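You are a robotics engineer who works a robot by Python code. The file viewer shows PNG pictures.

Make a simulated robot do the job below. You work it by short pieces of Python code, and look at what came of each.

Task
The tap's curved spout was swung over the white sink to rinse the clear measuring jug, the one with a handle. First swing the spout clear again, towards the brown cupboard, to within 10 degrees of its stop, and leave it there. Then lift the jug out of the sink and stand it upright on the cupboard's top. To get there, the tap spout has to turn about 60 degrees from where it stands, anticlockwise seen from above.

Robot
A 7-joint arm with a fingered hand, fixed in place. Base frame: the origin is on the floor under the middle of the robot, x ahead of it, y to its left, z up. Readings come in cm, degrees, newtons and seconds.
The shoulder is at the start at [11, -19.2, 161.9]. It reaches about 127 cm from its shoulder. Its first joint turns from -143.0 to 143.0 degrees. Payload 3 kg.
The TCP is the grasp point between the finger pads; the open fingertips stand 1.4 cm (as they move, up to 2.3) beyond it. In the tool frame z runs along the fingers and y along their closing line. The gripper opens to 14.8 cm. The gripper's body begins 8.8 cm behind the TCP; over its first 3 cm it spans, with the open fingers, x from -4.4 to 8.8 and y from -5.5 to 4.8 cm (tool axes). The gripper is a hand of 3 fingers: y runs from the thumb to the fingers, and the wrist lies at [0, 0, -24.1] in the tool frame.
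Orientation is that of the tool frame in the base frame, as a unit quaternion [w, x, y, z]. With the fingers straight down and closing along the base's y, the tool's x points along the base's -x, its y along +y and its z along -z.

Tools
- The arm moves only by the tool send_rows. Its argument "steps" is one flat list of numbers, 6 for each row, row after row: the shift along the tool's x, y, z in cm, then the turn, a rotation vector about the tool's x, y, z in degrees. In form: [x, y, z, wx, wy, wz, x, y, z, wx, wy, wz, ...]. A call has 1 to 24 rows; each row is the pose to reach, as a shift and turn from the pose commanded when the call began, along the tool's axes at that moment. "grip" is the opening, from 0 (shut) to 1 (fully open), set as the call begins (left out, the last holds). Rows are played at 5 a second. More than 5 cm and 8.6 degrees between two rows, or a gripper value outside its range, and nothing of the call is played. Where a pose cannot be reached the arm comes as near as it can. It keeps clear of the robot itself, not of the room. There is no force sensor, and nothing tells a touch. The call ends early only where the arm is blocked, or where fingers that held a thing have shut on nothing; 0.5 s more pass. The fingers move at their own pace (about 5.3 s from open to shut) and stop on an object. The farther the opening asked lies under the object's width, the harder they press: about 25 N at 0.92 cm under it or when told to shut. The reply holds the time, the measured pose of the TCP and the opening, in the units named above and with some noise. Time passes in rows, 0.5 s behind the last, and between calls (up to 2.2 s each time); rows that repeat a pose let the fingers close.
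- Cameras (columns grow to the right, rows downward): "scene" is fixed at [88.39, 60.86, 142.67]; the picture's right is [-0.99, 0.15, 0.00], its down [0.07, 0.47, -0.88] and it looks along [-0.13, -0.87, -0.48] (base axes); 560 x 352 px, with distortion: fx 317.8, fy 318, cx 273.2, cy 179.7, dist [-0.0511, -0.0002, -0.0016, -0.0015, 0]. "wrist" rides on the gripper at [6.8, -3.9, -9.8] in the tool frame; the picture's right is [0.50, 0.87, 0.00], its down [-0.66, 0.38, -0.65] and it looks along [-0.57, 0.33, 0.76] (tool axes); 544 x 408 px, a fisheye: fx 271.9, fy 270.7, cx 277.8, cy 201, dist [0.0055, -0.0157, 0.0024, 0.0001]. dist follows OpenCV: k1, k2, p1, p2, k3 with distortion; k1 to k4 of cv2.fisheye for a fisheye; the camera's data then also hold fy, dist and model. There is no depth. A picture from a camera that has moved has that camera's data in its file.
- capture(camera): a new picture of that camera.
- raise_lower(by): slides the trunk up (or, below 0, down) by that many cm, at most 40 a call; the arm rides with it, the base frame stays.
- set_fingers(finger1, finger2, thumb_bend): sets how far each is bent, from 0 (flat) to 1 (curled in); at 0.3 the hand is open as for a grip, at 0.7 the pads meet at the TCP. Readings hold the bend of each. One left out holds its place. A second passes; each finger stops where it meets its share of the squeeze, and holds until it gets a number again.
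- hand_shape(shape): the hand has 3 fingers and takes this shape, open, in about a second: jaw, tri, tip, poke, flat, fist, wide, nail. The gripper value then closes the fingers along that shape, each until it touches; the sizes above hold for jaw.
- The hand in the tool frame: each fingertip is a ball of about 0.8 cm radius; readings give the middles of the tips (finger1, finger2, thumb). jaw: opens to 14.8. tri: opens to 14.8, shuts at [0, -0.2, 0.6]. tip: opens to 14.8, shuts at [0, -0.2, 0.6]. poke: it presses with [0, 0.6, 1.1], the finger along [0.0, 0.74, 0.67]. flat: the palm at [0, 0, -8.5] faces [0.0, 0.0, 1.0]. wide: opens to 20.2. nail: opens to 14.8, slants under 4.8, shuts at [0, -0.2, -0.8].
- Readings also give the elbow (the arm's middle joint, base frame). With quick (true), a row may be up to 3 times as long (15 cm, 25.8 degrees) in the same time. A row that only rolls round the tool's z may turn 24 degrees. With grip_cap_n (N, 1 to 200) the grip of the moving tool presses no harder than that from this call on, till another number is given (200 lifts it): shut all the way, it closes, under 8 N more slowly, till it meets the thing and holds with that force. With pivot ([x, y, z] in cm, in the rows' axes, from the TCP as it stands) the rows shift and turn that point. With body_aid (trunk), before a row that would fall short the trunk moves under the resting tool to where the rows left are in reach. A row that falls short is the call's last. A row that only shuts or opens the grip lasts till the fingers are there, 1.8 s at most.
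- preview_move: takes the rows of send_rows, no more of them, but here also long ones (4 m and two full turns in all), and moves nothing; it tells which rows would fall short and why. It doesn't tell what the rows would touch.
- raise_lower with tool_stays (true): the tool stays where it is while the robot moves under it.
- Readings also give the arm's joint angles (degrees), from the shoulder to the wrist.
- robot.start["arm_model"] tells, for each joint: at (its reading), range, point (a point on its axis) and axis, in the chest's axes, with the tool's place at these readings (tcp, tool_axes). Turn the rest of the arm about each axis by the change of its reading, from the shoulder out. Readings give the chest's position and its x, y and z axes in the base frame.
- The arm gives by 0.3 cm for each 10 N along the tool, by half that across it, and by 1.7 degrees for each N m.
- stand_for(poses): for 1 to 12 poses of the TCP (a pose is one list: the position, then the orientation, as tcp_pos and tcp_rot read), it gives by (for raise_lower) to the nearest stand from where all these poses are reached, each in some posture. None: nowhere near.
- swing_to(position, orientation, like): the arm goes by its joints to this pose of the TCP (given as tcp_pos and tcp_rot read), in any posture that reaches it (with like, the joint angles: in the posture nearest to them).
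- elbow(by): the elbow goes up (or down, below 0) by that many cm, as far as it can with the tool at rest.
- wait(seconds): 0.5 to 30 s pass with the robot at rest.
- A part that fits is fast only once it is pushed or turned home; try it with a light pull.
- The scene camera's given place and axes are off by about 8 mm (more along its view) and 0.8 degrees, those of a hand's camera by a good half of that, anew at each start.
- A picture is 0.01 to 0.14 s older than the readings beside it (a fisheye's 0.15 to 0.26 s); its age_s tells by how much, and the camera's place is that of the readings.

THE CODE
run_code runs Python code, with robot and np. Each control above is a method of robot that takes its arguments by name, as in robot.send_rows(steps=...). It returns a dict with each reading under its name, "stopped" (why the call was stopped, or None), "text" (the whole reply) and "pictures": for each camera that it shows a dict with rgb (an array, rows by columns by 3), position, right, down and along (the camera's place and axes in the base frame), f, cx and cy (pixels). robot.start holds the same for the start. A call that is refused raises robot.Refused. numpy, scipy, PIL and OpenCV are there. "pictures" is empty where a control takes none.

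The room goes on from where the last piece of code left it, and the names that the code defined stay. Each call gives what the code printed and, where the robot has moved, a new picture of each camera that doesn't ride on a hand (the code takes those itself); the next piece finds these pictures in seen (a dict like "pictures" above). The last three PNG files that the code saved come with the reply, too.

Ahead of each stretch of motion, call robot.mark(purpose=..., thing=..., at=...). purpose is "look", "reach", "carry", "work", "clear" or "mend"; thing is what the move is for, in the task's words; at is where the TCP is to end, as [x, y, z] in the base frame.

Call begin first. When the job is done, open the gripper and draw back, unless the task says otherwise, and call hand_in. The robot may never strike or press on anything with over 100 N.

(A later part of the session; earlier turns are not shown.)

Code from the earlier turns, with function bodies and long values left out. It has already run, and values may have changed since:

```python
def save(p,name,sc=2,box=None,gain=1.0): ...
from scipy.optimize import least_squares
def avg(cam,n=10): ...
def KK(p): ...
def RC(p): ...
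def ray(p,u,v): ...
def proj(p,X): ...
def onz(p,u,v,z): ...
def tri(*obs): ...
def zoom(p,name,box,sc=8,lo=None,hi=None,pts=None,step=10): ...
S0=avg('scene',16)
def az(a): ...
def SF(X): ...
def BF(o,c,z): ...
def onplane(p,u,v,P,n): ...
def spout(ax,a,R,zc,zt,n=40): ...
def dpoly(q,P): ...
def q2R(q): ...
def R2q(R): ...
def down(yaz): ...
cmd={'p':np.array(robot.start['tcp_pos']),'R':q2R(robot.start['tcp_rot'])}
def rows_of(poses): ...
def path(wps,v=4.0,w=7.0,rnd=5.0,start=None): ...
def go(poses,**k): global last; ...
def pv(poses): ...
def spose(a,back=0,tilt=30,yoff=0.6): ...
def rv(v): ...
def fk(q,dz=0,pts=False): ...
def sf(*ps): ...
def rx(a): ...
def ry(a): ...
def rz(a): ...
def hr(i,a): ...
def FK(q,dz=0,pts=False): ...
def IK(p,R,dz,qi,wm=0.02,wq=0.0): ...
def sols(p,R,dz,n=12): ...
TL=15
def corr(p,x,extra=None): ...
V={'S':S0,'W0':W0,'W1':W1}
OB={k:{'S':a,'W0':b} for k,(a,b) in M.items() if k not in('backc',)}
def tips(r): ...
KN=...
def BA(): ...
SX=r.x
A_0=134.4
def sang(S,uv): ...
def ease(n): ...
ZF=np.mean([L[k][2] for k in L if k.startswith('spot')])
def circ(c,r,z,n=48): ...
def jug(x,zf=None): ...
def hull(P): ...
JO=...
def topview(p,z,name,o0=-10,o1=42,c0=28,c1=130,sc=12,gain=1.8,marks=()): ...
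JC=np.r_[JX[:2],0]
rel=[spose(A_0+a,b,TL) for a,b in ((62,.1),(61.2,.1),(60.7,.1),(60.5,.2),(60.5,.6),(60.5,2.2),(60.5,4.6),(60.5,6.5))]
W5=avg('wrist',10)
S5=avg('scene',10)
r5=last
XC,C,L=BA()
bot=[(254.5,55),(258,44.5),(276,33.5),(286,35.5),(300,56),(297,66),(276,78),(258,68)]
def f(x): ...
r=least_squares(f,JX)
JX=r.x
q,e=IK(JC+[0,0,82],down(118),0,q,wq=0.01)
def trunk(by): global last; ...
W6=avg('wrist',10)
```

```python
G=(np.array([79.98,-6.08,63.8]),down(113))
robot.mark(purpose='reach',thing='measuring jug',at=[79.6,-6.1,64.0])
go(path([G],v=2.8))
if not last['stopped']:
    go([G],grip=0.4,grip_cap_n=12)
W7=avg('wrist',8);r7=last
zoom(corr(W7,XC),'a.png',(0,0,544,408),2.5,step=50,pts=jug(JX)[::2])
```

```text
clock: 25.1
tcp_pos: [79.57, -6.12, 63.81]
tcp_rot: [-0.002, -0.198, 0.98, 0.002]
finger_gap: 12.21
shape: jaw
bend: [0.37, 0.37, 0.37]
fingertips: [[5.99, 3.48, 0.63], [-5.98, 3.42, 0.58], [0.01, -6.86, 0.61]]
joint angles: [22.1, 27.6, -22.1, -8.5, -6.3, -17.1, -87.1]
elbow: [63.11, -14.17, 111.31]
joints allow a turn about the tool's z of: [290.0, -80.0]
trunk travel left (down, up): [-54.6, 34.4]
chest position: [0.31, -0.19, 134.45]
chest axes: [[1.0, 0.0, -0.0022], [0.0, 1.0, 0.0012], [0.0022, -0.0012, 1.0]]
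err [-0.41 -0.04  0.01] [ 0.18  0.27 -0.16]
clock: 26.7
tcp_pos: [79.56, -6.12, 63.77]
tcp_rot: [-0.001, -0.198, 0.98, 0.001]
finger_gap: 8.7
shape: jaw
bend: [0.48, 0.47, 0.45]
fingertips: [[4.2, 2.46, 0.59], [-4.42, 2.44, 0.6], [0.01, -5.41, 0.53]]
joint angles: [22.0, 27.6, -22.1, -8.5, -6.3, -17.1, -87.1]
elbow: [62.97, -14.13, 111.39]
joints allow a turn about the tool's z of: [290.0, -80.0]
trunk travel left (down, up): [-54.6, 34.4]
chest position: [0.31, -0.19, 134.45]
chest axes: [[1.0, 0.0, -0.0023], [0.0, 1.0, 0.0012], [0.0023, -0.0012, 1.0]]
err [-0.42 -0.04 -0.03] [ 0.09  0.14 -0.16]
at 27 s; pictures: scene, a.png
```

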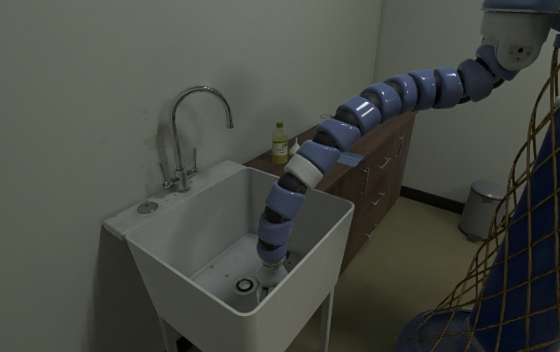

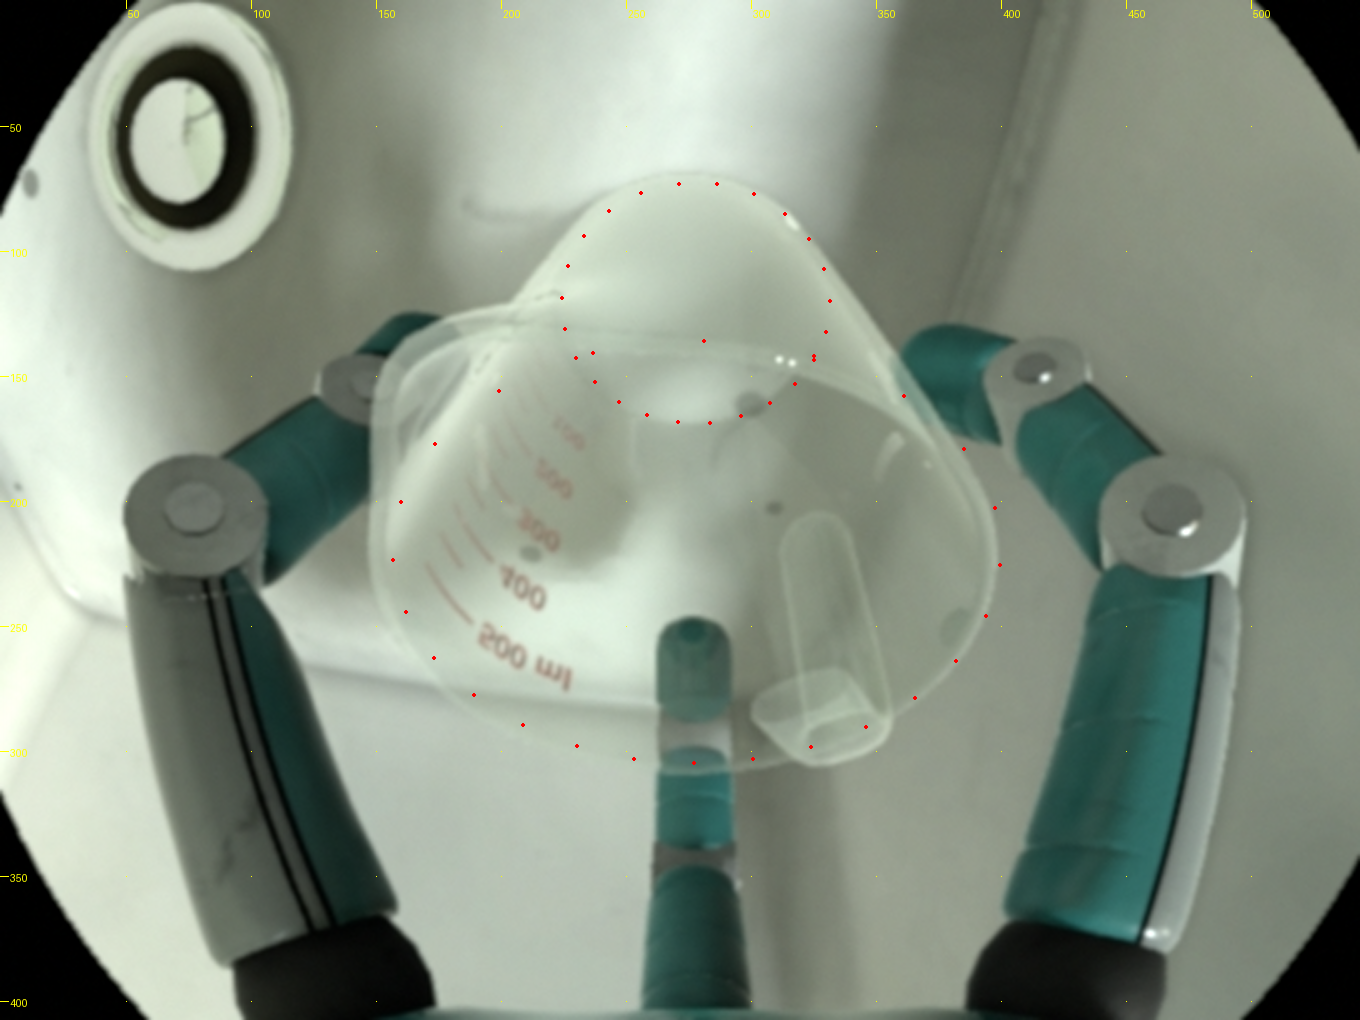

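```python
PL=BF(21,90,0);print(PL)
def carry(start):
    wp=[(BF(36,6,99),down(106)),(BF(26.5,27,101),down(90)),(BF(21.5,50,101),down(72)),(BF(20.5,72,99.5),down(56)),(PL+[0,0,94],down(45))]
    return path(wp,v=4.6,rnd=8,start=start)
pp=carry((G[0]+[0,0,29],G[1]));print(len(pp))
q=np.array(r7['joint angles']);es=[]
for p,R in pp+[(PL+[0,0,88],down(45))]:
    q,e=IK(p,R,10,q,wm=0.05,wq=0.01);es.append(e);print(SF(p),q,round(e,2))
if max(es)<0.3:
    robot.mark(purpose='carry',thing='measuring jug',at=[float(v) for v in PL+[0,0,88.6]])
    trunk(29)
    W8=avg('wrist',8);S8=avg('scene',8);r8=last
    d=np.array(r8['tcp_pos'])-r7['tcp_pos']
    zoom(corr(W8,XC),'a.png',(0,0,544,408),2.5,step=50,pts=jug(JX)[::2]+d)
    zoom(corr(S8,XC),'b.png',(230,180,330,280),9,pts=jug(JX)[::4]+d)
    pv(pp[:24])
```

```text
[ 27.94 -88.97   0.  ]
24
[41.05 -3.8  93.76] [ 25.57  28.27 -23.78  -9.05  -4.96 -16.81 -86.87] 0.0
[39.47 -0.73 95.4 ] [ 32.84  29.58 -27.79 -10.14  -1.37 -16.25 -86.44] 0.01
[37.61  2.94 97.13] [ 40.87  31.   -32.12 -10.93   3.67 -15.88 -86.9 ] 0.01
[35.76  6.74 98.43] [ 48.44  32.23 -35.91 -11.33   8.67 -15.7  -87.86] 0.01
[33.91 10.66 99.33] [ 46.81  35.21 -36.   -14.46  23.73 -13.21 -96.58] 0.05
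[32.06 14.71 99.83] [  46.8    36.89  -36.    -16.64   35.38  -11.82 -105.38] 0.03
[ 30.21  18.79 100.22] [  50.58   37.    -36.    -16.8    36.32  -11.95 -107.04] 0.65
[ 28.46  22.9  100.57] [  54.78   37.    -36.    -16.76   36.22  -12.19 -107.97] 1.19
[ 26.93  27.09 100.82] [  58.97   37.    -36.    -16.76   36.23  -12.35 -108.93] 1.63
[ 25.65  31.37 100.96] [  63.15   37.    -36.    -16.8    36.36  -12.43 -109.96] 1.96
[ 24.6   35.73 101.  ] [  67.34   37.    -36.    -16.87   36.61  -12.44 -111.05] 2.19
[ 23.65  40.12 101.  ] [  71.62   37.    -36.    -16.91   36.72  -12.43 -112.02] 2.25
[ 22.73  44.52 100.98] [  75.99   37.    -36.    -16.86   36.58  -12.43 -112.79] 2.14
[ 22.    48.94 100.89] [  80.32   37.    -36.    -16.83   36.45  -12.38 -113.58] 1.9
[ 21.47  53.38 100.72] [  84.59   37.    -36.    -16.8    36.35  -12.28 -114.39] 1.54
[ 21.14  57.84 100.46] [  88.79   37.    -36.    -16.78   36.29  -12.12 -115.24] 1.06
[ 20.94  62.32 100.16] [  92.96   37.    -36.    -16.75   36.14  -11.93 -115.97] 0.43
[20.76 66.79 99.79] [  95.39   36.63  -34.31  -16.79   33.47  -11.69 -116.23] 0.0
[20.66 71.21 99.16] [  96.71   35.59  -30.94  -16.4    26.09  -11.78 -114.43] 0.01
[20.65 75.58 98.26] [  97.66   34.37  -27.32  -15.67   18.19  -12.12 -112.44] 0.01
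[20.72 79.9  97.09] [  98.12   33.01  -23.54  -14.6    10.69  -12.75 -111.  ] 0.01
[20.84 84.2  95.77] [  97.86   31.54  -19.58  -13.14    4.44  -13.7  -110.68] 0.01
[20.94 87.85 94.66] [  96.87   30.21  -16.02  -11.51    0.47  -14.82 -111.48] 0.01
[21. 90. 94.] [  95.84   29.35  -13.78  -10.33   -1.24  -15.66 -112.45] 0.01
[21. 90. 88.] [  89.52   25.63   -8.46   -6.67   -4.88  -16.94 -114.94] 0.03
at 27 s; pictures: none, as the robot has not moved
```

```python
def carry(start):
    wp=[(BF(34.5,6,99),down(106)),(BF(25,27,99.5),down(90)),(BF(20.5,50,98.5),down(72)),(BF(20.5,72,96.5),down(56)),(PL+[0,0,94],down(45))]
    return path(wp,v=4.65,rnd=8,start=start)
pp=carry((G[0]+[0,0,33],G[1]));print(len(pp))
q=np.array(r7['joint angles']);es=[]
for p,R in pp+[(PL+[0,0,88],down(45))]:
    q,e=IK(p,R,14,q,wm=0.05,wq=0.01);es.append(e);print(SF(p),q,round(e,2))
if max(es)<0.3:
    robot.mark(purpose='carry',thing='measuring jug',at=[float(v) for v in PL+[0,0,88.6]])
    trunk(33)
    W8=avg('wrist',8);S8=avg('scene',8);r8=last
    d=np.array(r8['tcp_pos'])-r7['tcp_pos']
    zoom(corr(W8,XC),'a.png',(0,0,544,408),2.5,step=50,pts=jug(JX)[::2]+d)
    zoom(corr(S8,XC),'b.png',(230,180,330,280),9,pts=jug(JX)[::4]+d)
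    pv(pp[:24])
```

```text
24
[40.79 -3.76 97.15] [ 24.74  27.95 -22.93  -8.86  -5.72 -16.81 -87.29] 0.0
[38.78 -0.63 97.74] [ 30.64  28.72 -25.42  -9.8   -3.97 -16.15 -87.23] 0.01
[36.49  3.11 98.35] [ 37.05  29.55 -27.99 -10.7   -1.55 -15.49 -87.65] 0.01
[34.34  6.95 98.79] [ 43.05  30.28 -30.24 -11.42   1.03 -14.91 -88.35] 0.01
[32.34 10.88 99.08] [ 48.7   30.91 -32.18 -12.01   3.58 -14.4  -89.22] 0.01
[30.47 14.9  99.21] [ 54.01  31.43 -33.78 -12.5    5.96 -13.93 -90.18] 0.01
[28.65 18.94 99.31] [ 58.87  31.87 -34.92 -12.89   8.08 -13.56 -91.4 ] 0.0
[26.92 23.02 99.37] [ 63.35  32.23 -35.7  -13.21   9.95 -13.24 -92.77] 0.0
[25.45 27.18 99.36] [ 66.82  32.71 -36.   -13.78  12.61 -12.7  -94.8 ] 0.01
[24.24 31.42 99.28] [ 69.81  33.18 -36.   -14.44  15.48 -12.07 -97.18] 0.01
[23.29 35.74 99.12] [ 73.16  33.47 -36.   -14.94  17.53 -11.59 -99.15] 0.01
[22.44 40.09 98.93] [  76.71   33.54  -35.79  -15.21   18.29  -11.3  -100.54] 0.0
[21.63 44.44 98.73] [  79.74   33.5   -35.    -15.43   18.2   -11.08 -101.79] 0.0
[21.03 48.82 98.48] [  82.5    33.37  -33.93  -15.61   17.56  -10.88 -102.89] 0.0
[20.65 53.21 98.17] [  84.96   33.19  -32.55  -15.76   16.48  -10.7  -103.94] 0.0
[20.5  57.61 97.81] [  87.36   32.91  -31.02  -15.81   14.79  -10.58 -104.72] 0.0
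[20.5  62.03 97.41] [  89.52   32.56  -29.19  -15.74   12.5   -10.56 -105.3 ] 0.0
[20.51 66.45 96.99] [  91.29   32.09  -26.96  -15.46    9.52  -10.74 -105.66] 0.0
[20.54 70.87 96.53] [  92.67   31.49  -24.41  -14.93    6.13  -11.13 -106.06] 0.0
[20.61 75.27 96.01] [  93.59   30.77  -21.59  -14.12    2.75  -11.75 -106.77] 0.01
[20.71 79.67 95.43] [  93.95   29.92  -18.51  -12.97   -0.24  -12.63 -108.05] 0.01
[20.84 84.07 94.82] [  93.58   28.9   -15.16  -11.42   -2.52  -13.83 -110.04] 0.01
[20.94 87.8  94.31] [  92.44   27.83  -11.99   -9.63   -3.69  -15.19 -112.35] 0.01
[21. 90. 94.] [  91.24   27.06   -9.91   -8.28   -3.97  -16.22 -114.02] 0.01
[21. 90. 88.] [  80.51   21.87   -2.48   -1.69   -2.4   -19.59 -119.74] 0.15
clock: 30.9
tcp_pos: [79.73, -6.13, 96.73]
tcp_rot: [-0.002, -0.198, 0.98, 0.002]
finger_gap: 8.73
shape: jaw
bend: [0.48, 0.47, 0.45]
fingertips: [[4.15, 2.22, 0.53], [-4.42, 2.44, 0.6], [0.02, -5.54, 0.54]]
joint angles: [21.8, 27.7, -22.0, -8.5, -6.1, -17.0, -87.1]
elbow: [63.13, -14.16, 144.74]
trunk travel left (down, up): [-87.6, 1.4]
chest position: [0.35, -0.15, 167.48]
chest axes: [[1.0, 0.0, -0.0023], [0.0, 1.0, 0.0012], [0.0023, -0.0012, 1.0]] None
err [-0.25 -0.05 -0.07]
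every row is in reach
fingertips at the last pose, as now bent (base frame): [[26.0, -84.3, 93.5], [32.2, -90.3, 93.5], [23.5, -92.7, 93.6]]
at 31 s; pictures: scene, a.png, b.png
```

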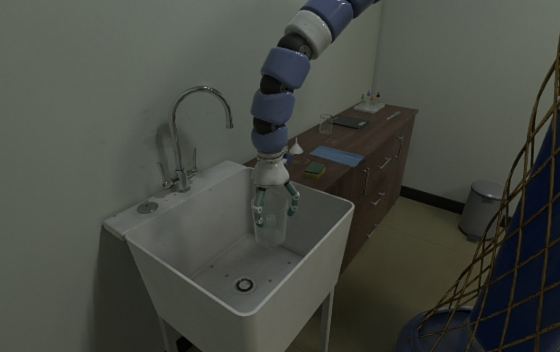

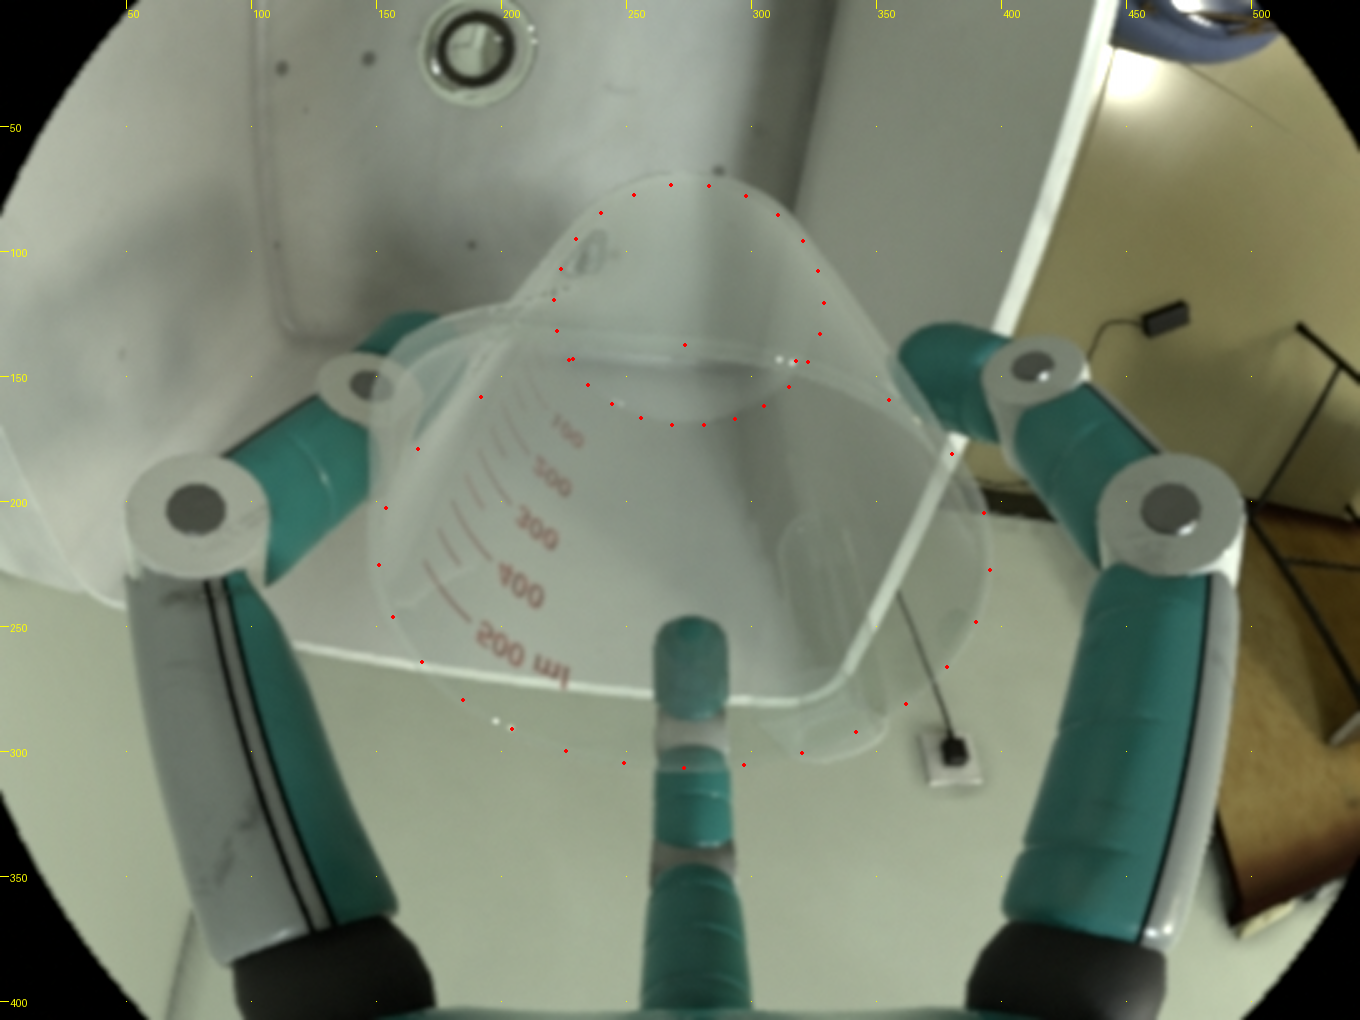

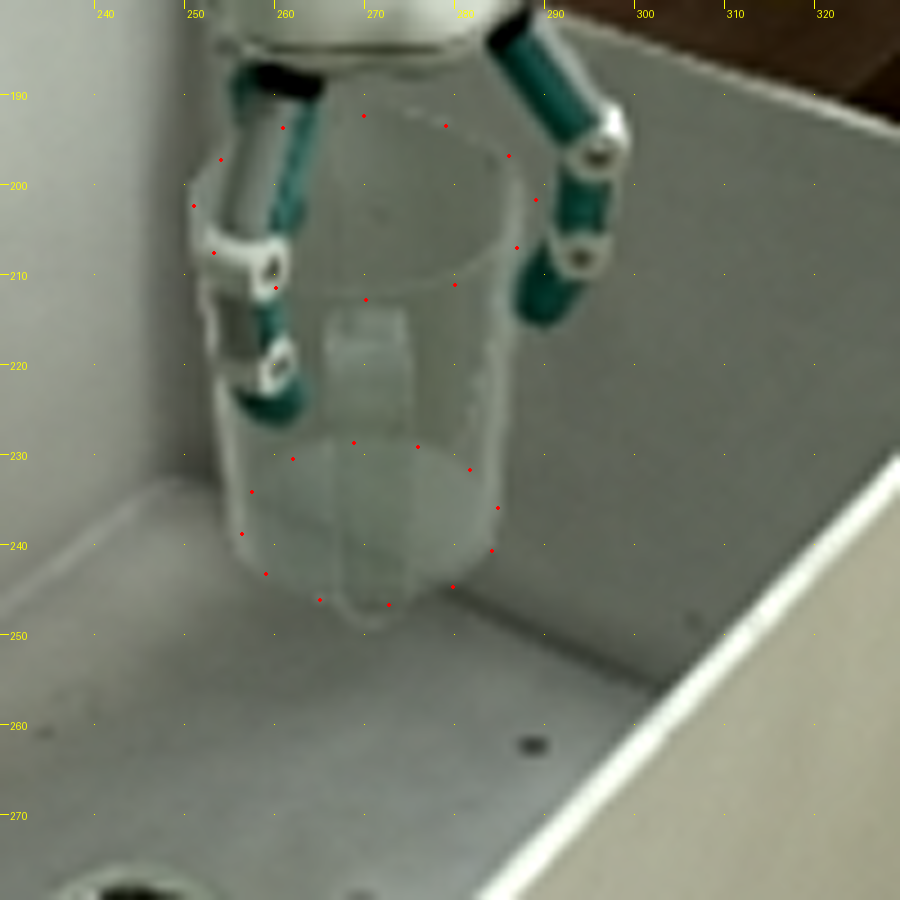

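```python
PL=BF(22,89,0);pp=carry(None);print(len(pp));pv(pp[2::3]+[pp[-1],(PL+[0,0,88],down(45))])
robot.mark(purpose='carry',thing='measuring jug',at=[float(v) for v in PL+[0,0,88.6]])
go(pp)
W9=avg('wrist',10);S9=avg('scene',12);r9=last
zoom(corr(W9,XC),'a.png',(0,0,544,408),2.7,step=20)
zoom(corr(S9,XC),'b.png',(260,70,400,190),9)
```

```text
23
every row is in reach
fingertips at the last pose, as now bent (base frame): [[26.0, -82.9, 87.5], [32.2, -88.9, 87.5], [23.5, -91.3, 87.6]]
clock: 36.1
tcp_pos: [27.33, -87.48, 93.92]
tcp_rot: [0.0, 0.384, 0.923, -0.003]
finger_gap: 8.75
shape: jaw
bend: [0.48, 0.48, 0.45]
fingertips: [[4.15, 2.23, 0.61], [-4.44, 2.37, 0.7], [0.02, -5.54, 0.54]]
joint angles: [105.2, 26.7, -19.0, -8.2, -8.3, -16.4, -107.0]
elbow: [19.25, -71.0, 142.31]
joints allow a turn about the tool's z of: [300.0, -60.0]
trunk travel left (down, up): [-87.6, 1.4]
chest position: [0.09, -0.57, 167.27]
chest axes: [[1.0, 0.0, -0.0004], [0.0, 1.0, 0.0034], [0.0004, -0.0034, 1.0]]
err [-0.6   0.08 -0.08] [-0.32  0.13 -0.18]
at 36 s; pictures: scene, a.png, b.png
```

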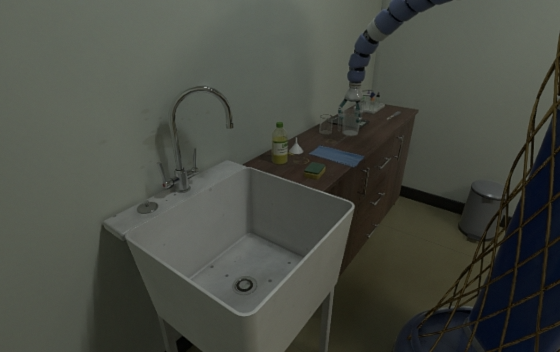

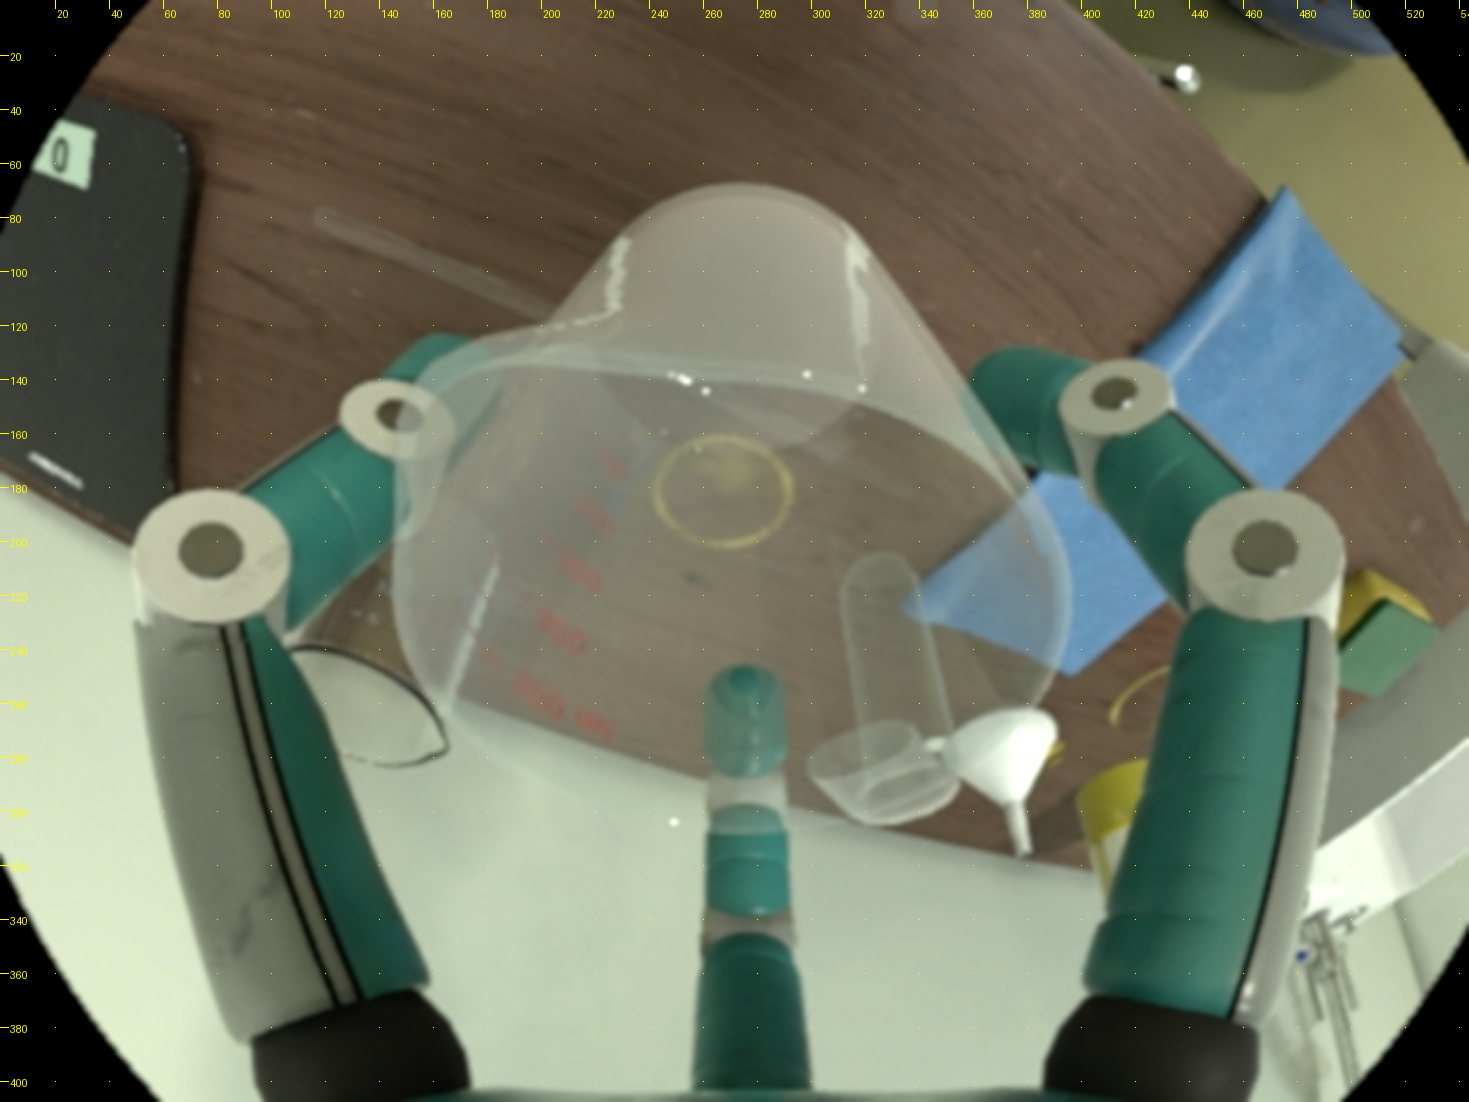

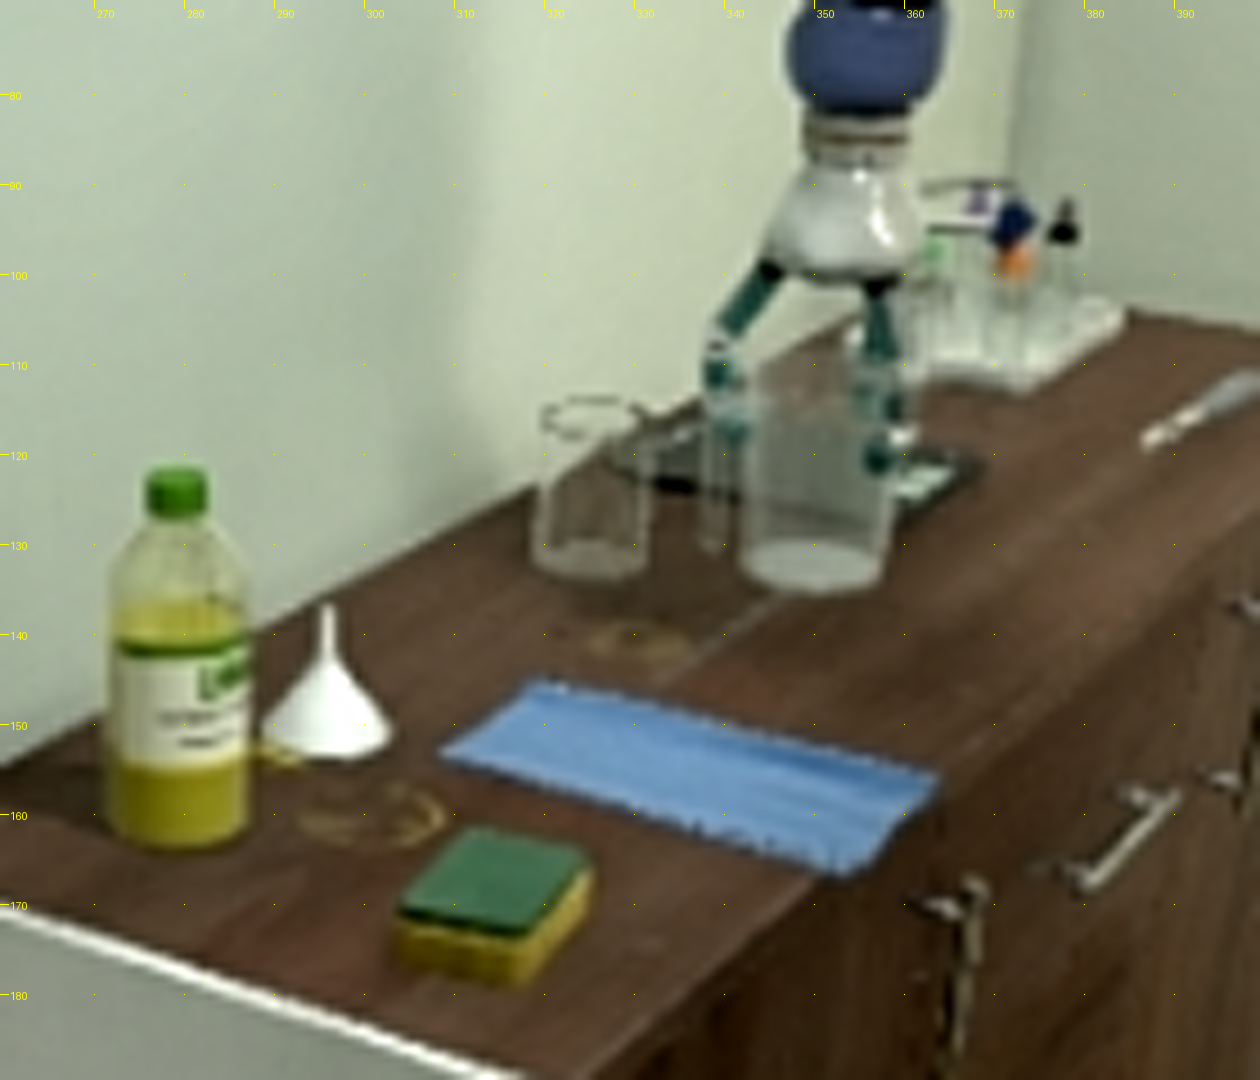

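```python
V['W9']=W9
OB['ring']={'S':(330.3,140.7),'W9':(267.5,181.3)};OB['clothA']={'S':(308.3,153),'W9':(396,250)};OB['clothD']={'S':(318.7,145),'W9':(333,225)};OB['clothC']={'S':(364,156),'W9':(475.5,68)};OB['funnel']={'S':(296,136.5),'W9':(378.5,315)}
KN.append(('S',tips(r9)[0],(357,120.5),0.7))
XC,C,L=BA()
print('front edge',[onplane(C['W9'],*uv,C['S']['position'],np.cross(ray(C['S'],322,190.5),ray(C['S'],418,109.5))) for uv in ((400,5),(440,43),(465,72))])
print('back edge',[onplane(C['W9'],*uv,C['S']['position'],np.cross(ray(C['S'],242.5,164),ray(C['S'],360,101.5))) for uv in ((200,270),(250,286),(360,315))])
print('jug bottom',onplane(C['S'],349.8,132.4,np.array(r9['tcp_pos']),az(68)))
```

```text
[ 0.07 -0.19 -0.6  -0.13 -0.37  0.53 -0.01 -0.29 -0.06  0.09  0.13 -0.28]
drain [ 87.81 -21.48  55.34] [25.6  -0.1  55.34] [0.2, 0.2, 0.1, 0.1]
spot1 [ 94.18 -27.09  55.41] [17.13 -0.56 55.41] [0.1, 0.2, 0.1]
spot2 [ 99.78 -32.61  55.44] [ 9.26 -0.56 55.44] [0.1, 0.1, 0.1]
plug [117.16 -29.66  86.53] [ -1.06 -14.84  86.53] [0.3, 0.2, 0.3]
red [112.05 -35.44  91.28] [-1.47 -7.14 91.28] [0.1, 0.0]
lever [112.2  -35.33  99.38] [-1.5  -7.32 99.38] [0.7, 0.8, 0.1]
tapbase [107.02 -40.68  86.71] [-1.56  0.13 86.71] [0.9, 0.2, 0.3]
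tapneck [106.98 -40.65  94.3 ] [-1.51  0.13 94.3 ] [0.1, 0.3, 0.1]
corner [88.74 15.9  86.34] [ 51.14 -27.41  86.34] [0.5, 0.5]
lever2 [101.71 -46.07  99.37] [-1.55  7.69 99.37] [0.2, 0.1]
backR [ 90.72 -63.68  85.8 ] [-6.05 27.96 85.8 ] [0.1, 0.1]
chip [126.86 -26.75  86.37] [ -5.94 -23.71  86.37] [0.3, 0.2, 0.2]
rimBL [120.72 -16.01  85.88] [  5.97 -27.08  85.88] [0.1, 0.1]
spot3 [ 78.49 -22.21  55.25] [31.75  6.95 55.25] [0.1, 0.1]
spot4 [90.57 -2.05 55.41] [ 37.26 -15.89  55.41] [0.2, 0.1, 0.0]
spot5 [ 98.82 -10.11  55.43] [ 25.72 -15.93  55.43] [0.4, 0.3, 0.2]
ring [ 35.99 -90.98  80.  ] [13.86 85.79 80.  ] [0.3, 0.1]
clothA [ 51.83 -76.39  80.56] [12.78 64.27 80.56] [0.2, 0.1]
clothD [ 44.06 -84.94  80.51] [12.33 75.82 80.51] [0.4, 0.1]
clothC [ 26.74 -67.78  80.84] [36.71 75.73 80.84] [0.2, 0.0]
funnel [ 57.15 -80.42  87.76] [ 6.16 63.42 87.76] [0.1, 0.0]
[[-0.2, 0.0], [1.4, 0.3], [0.3, -0.1], [-0.1, -0.2], [0.2, -0.5], [-0.6, 0.1], [-5.7, -0.6], [-2.0, -3.8], [5.4, 0.1], [-0.3, 0.0]]
front edge [array([ 20.54, -75.23,  80.21]), array([ 24.27, -71.58,  80.17]), array([ 27.36, -68.61,  80.09])]
back edge [array([ 36.77, -97.18,  90.11]), array([ 42.01, -94.31,  88.95]), array([ 52.43, -83.35,  89.23])]
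jug bottom [ 27.12 -87.39  85.53]
at 36 s; pictures: none, as the robot has not moved
```

```python
robot.mark(purpose='carry',thing='measuring jug',at=[float(v) for v in PL+[0,0,88.35]])
go([(PL+[0,0,z],down(45)) for z in (92.8,91.0,89.7,88.9,88.55,88.35)])
W10=avg('wrist',10);S10=avg('scene',12);r10=last
zoom(corr(W10,XC),'a.png',(0,0,544,408),2.7,step=20,pts=[L['ring'],L['clothA'],L['clothD']])
zoom(corr(S10,XC),'b.png',(300,90,400,180),10,pts=circ(r10['tcp_pos'],3.9,80.1,12))
```

```text
clock: 37.6
tcp_pos: [27.47, -87.76, 88.67]
tcp_rot: [0.0, 0.384, 0.923, -0.001]
finger_gap: 8.71
shape: jaw
bend: [0.48, 0.48, 0.45]
fingertips: [[4.26, 2.2, 0.43], [-4.21, 2.26, 0.6], [0.02, -5.54, 0.54]]
joint angles: [100.4, 21.7, -14.4, -2.4, -13.8, -19.7, -111.6]
elbow: [19.43, -68.66, 134.32]
joints allow a turn about the tool's z of: [290.0, -60.0]
trunk travel left (down, up): [-87.6, 1.4]
chest position: [0.1, -0.53, 167.38]
chest axes: [[1.0, 0.0001, -0.0003], [-0.0001, 1.0, 0.0028], [0.0003, -0.0028, 1.0]]
err [-0.46 -0.2   0.32] [-0.11  0.04 -0.18]
at 38 s; pictures: scene, a.png, b.png
```

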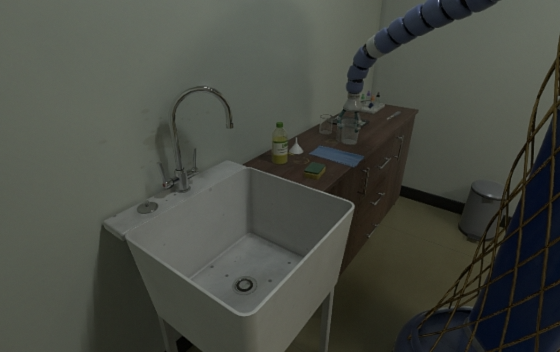

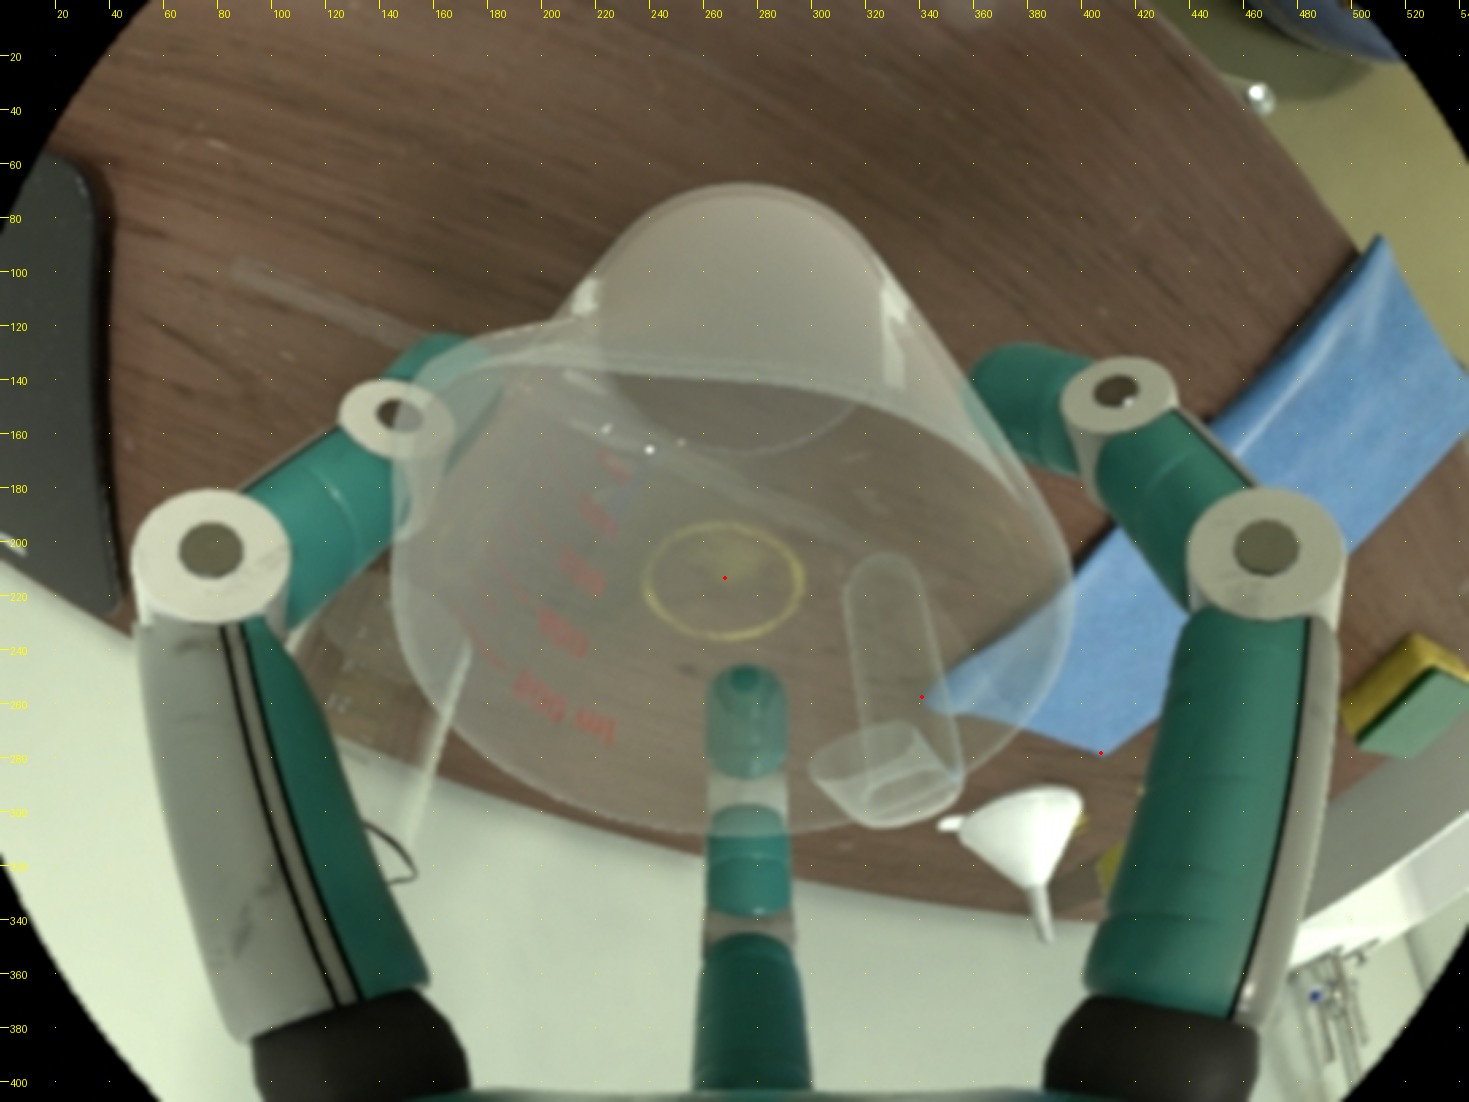

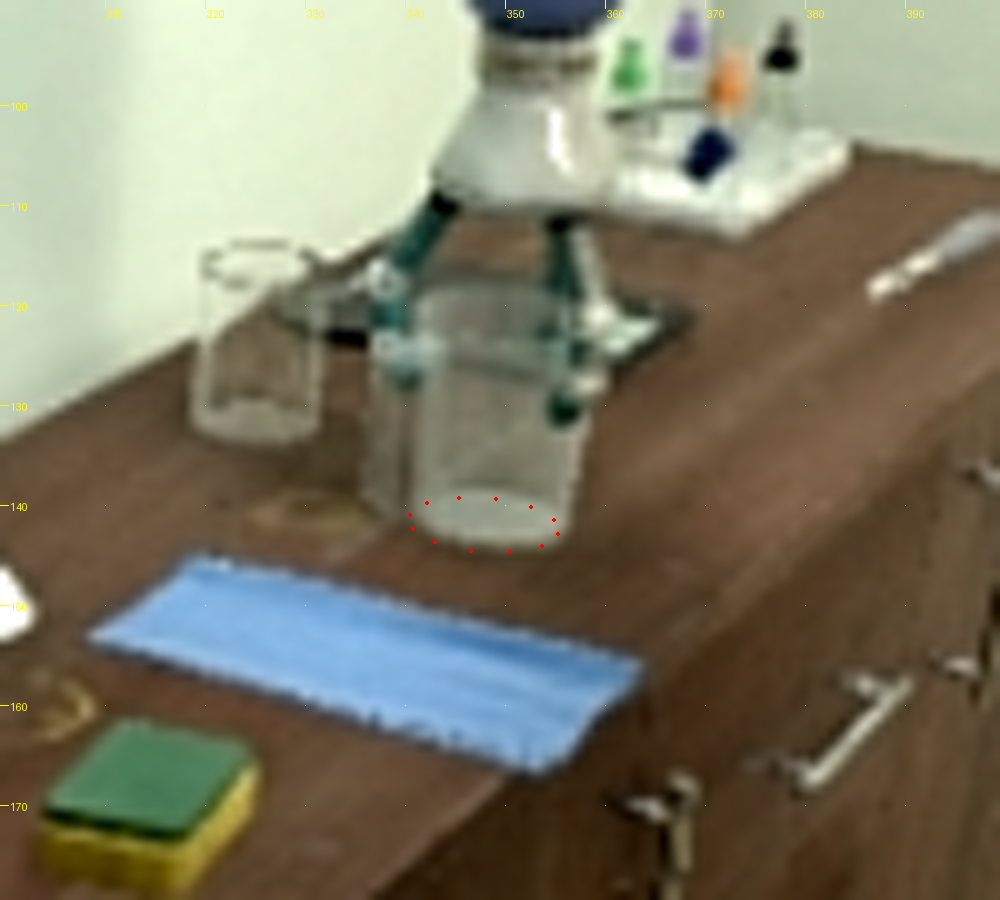

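```python
robot.mark(purpose='clear',thing='measuring jug',at=[float(v) for v in PL+[0,0,108]])
go([(PL+[0,0,88.5],down(45))],grip=0.85)
if last['finger_gap']>11.5 and not last['stopped']:
    go(path([(PL+[0,0,108],down(45))],v=4.0),grip=1.0)
W11=avg('wrist',8);S11=avg('scene',12)
zoom(corr(W11,XC),'a.png',(0,0,544,408),2,step=50,pts=jug(np.r_[r10['tcp_pos'][:2],JX[2:]],80.2)[::3])
zoom(corr(S11,XC),'b.png',(130,60,430,230),5,step=20,pts=spout(SX[:2],195,*SX[3:])[::6])
zoom(S0,'c.png',(130,60,430,230),5,step=20)
```

```text
clock: 39.3
tcp_pos: [27.53, -87.38, 88.61]
tcp_rot: [-0.001, 0.384, 0.923, -0.001]
finger_gap: 12.66
shape: jaw
bend: [0.36, 0.36, 0.36]
fingertips: [[6.06, 3.51, 0.56], [-6.16, 3.55, 0.58], [0.0, -7.05, 0.58]]
joint angles: [101.0, 22.1, -14.8, -3.1, -13.9, -19.1, -110.7]
elbow: [19.58, -68.45, 134.69]
joints allow a turn about the tool's z of: [290.0, -60.0]
trunk travel left (down, up): [-87.6, 1.4]
chest position: [0.17, -0.54, 167.35]
chest axes: [[1.0, 0.0, -0.0004], [0.0, 1.0, 0.0033], [0.0004, -0.0033, 1.0]]
err [-0.4   0.18  0.11] [-0.06  0.15 -0.18]
clock: 41.3
tcp_pos: [27.4, -87.3, 108.18]
tcp_rot: [0.0, 0.384, 0.923, -0.002]
finger_gap: 14.79
shape: jaw
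bend: [0.29, 0.3, 0.3]
fingertips: [[7.11, 4.15, 0.56], [-7.18, 4.12, 0.64], [0.03, -8.1, 0.54]]
joint angles: [119.2, 33.9, -32.4, -10.5, 12.8, -17.9, -107.2]
elbow: [18.84, -69.73, 154.95]
joints allow a turn about the tool's z of: [290.0, -70.0]
trunk travel left (down, up): [-87.6, 1.4]
chest position: [0.12, -0.55, 167.41]
chest axes: [[1.0, 0.0, -0.0003], [0.0, 1.0, 0.0034], [0.0003, -0.0034, 1.0]]
err [-0.53  0.26  0.18] [-0.21  0.09 -0.18]
at 41 s; pictures: scene, a.png, b.png, c.png
```

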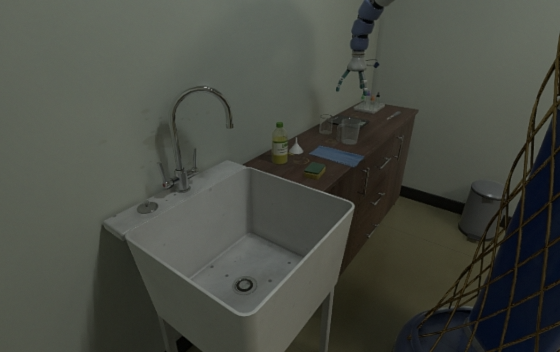

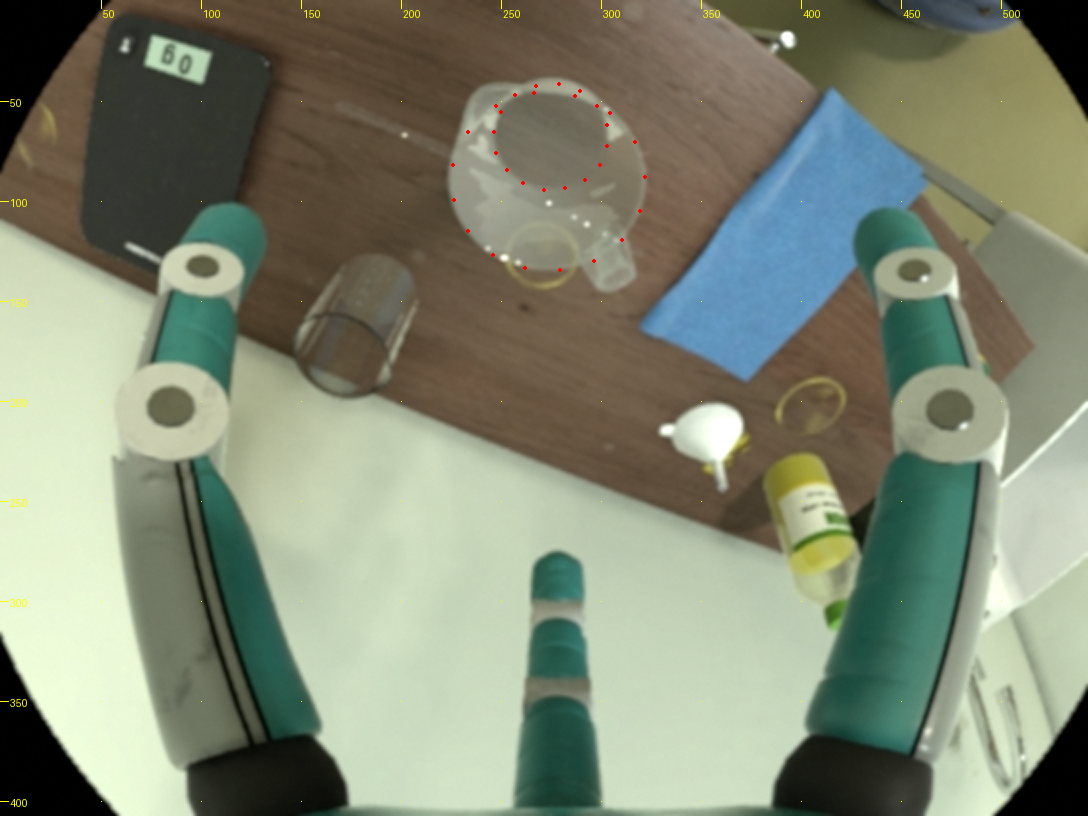

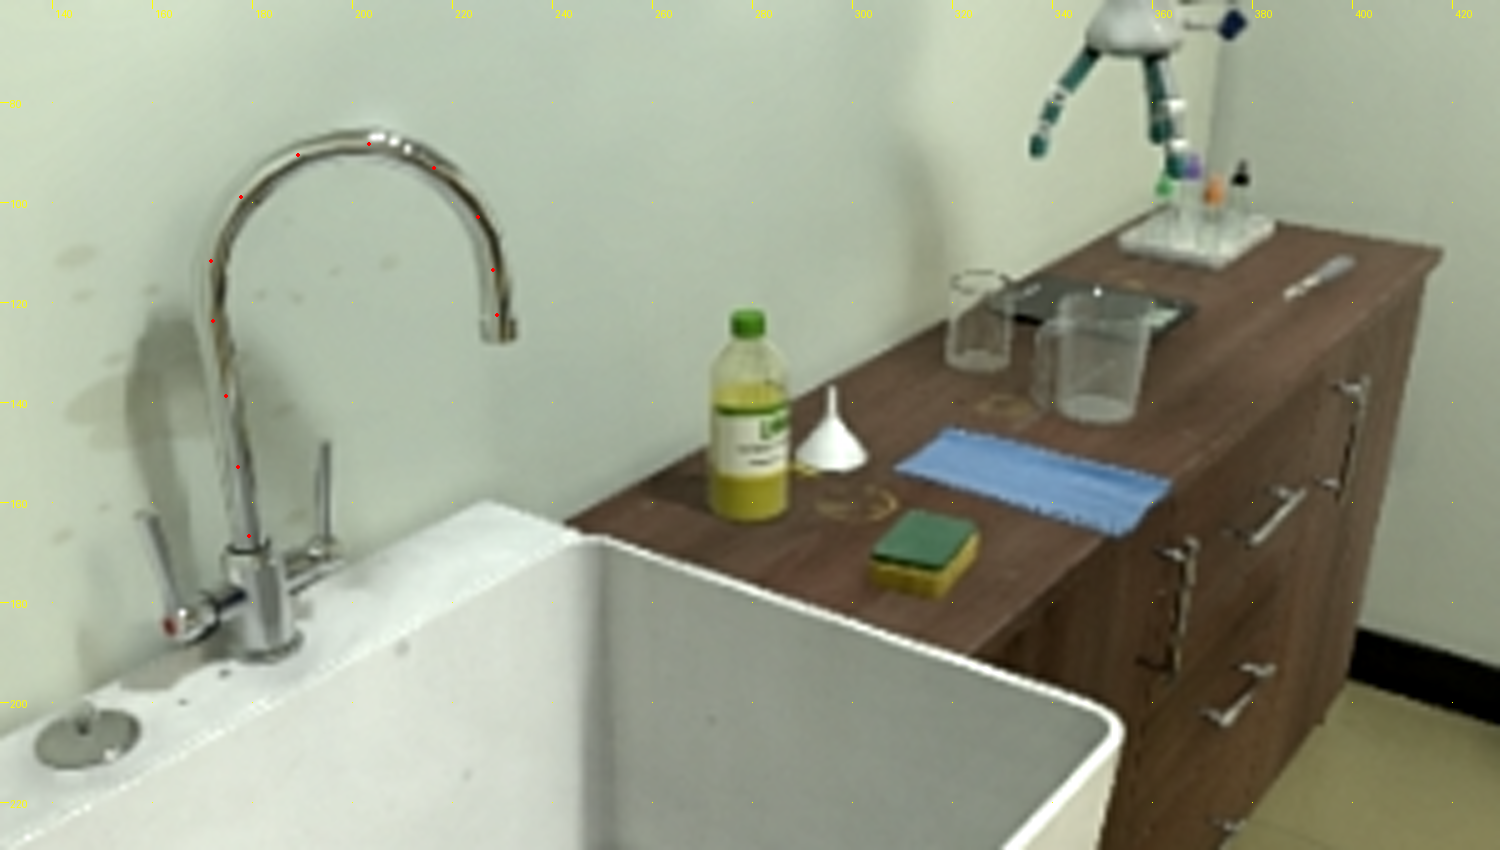

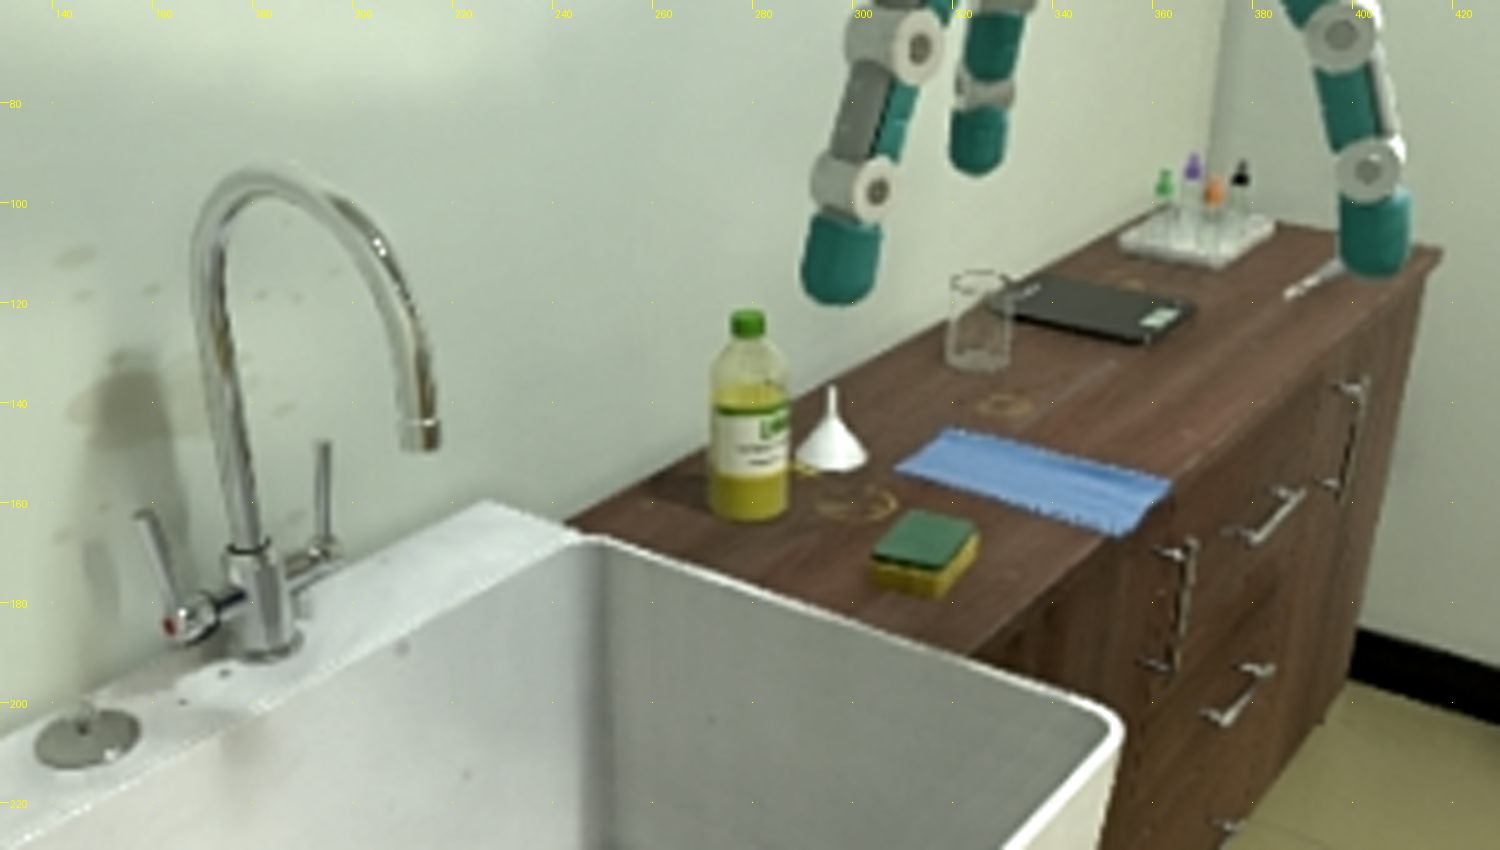

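Request:
hand_in()

```text
Handed in.
```

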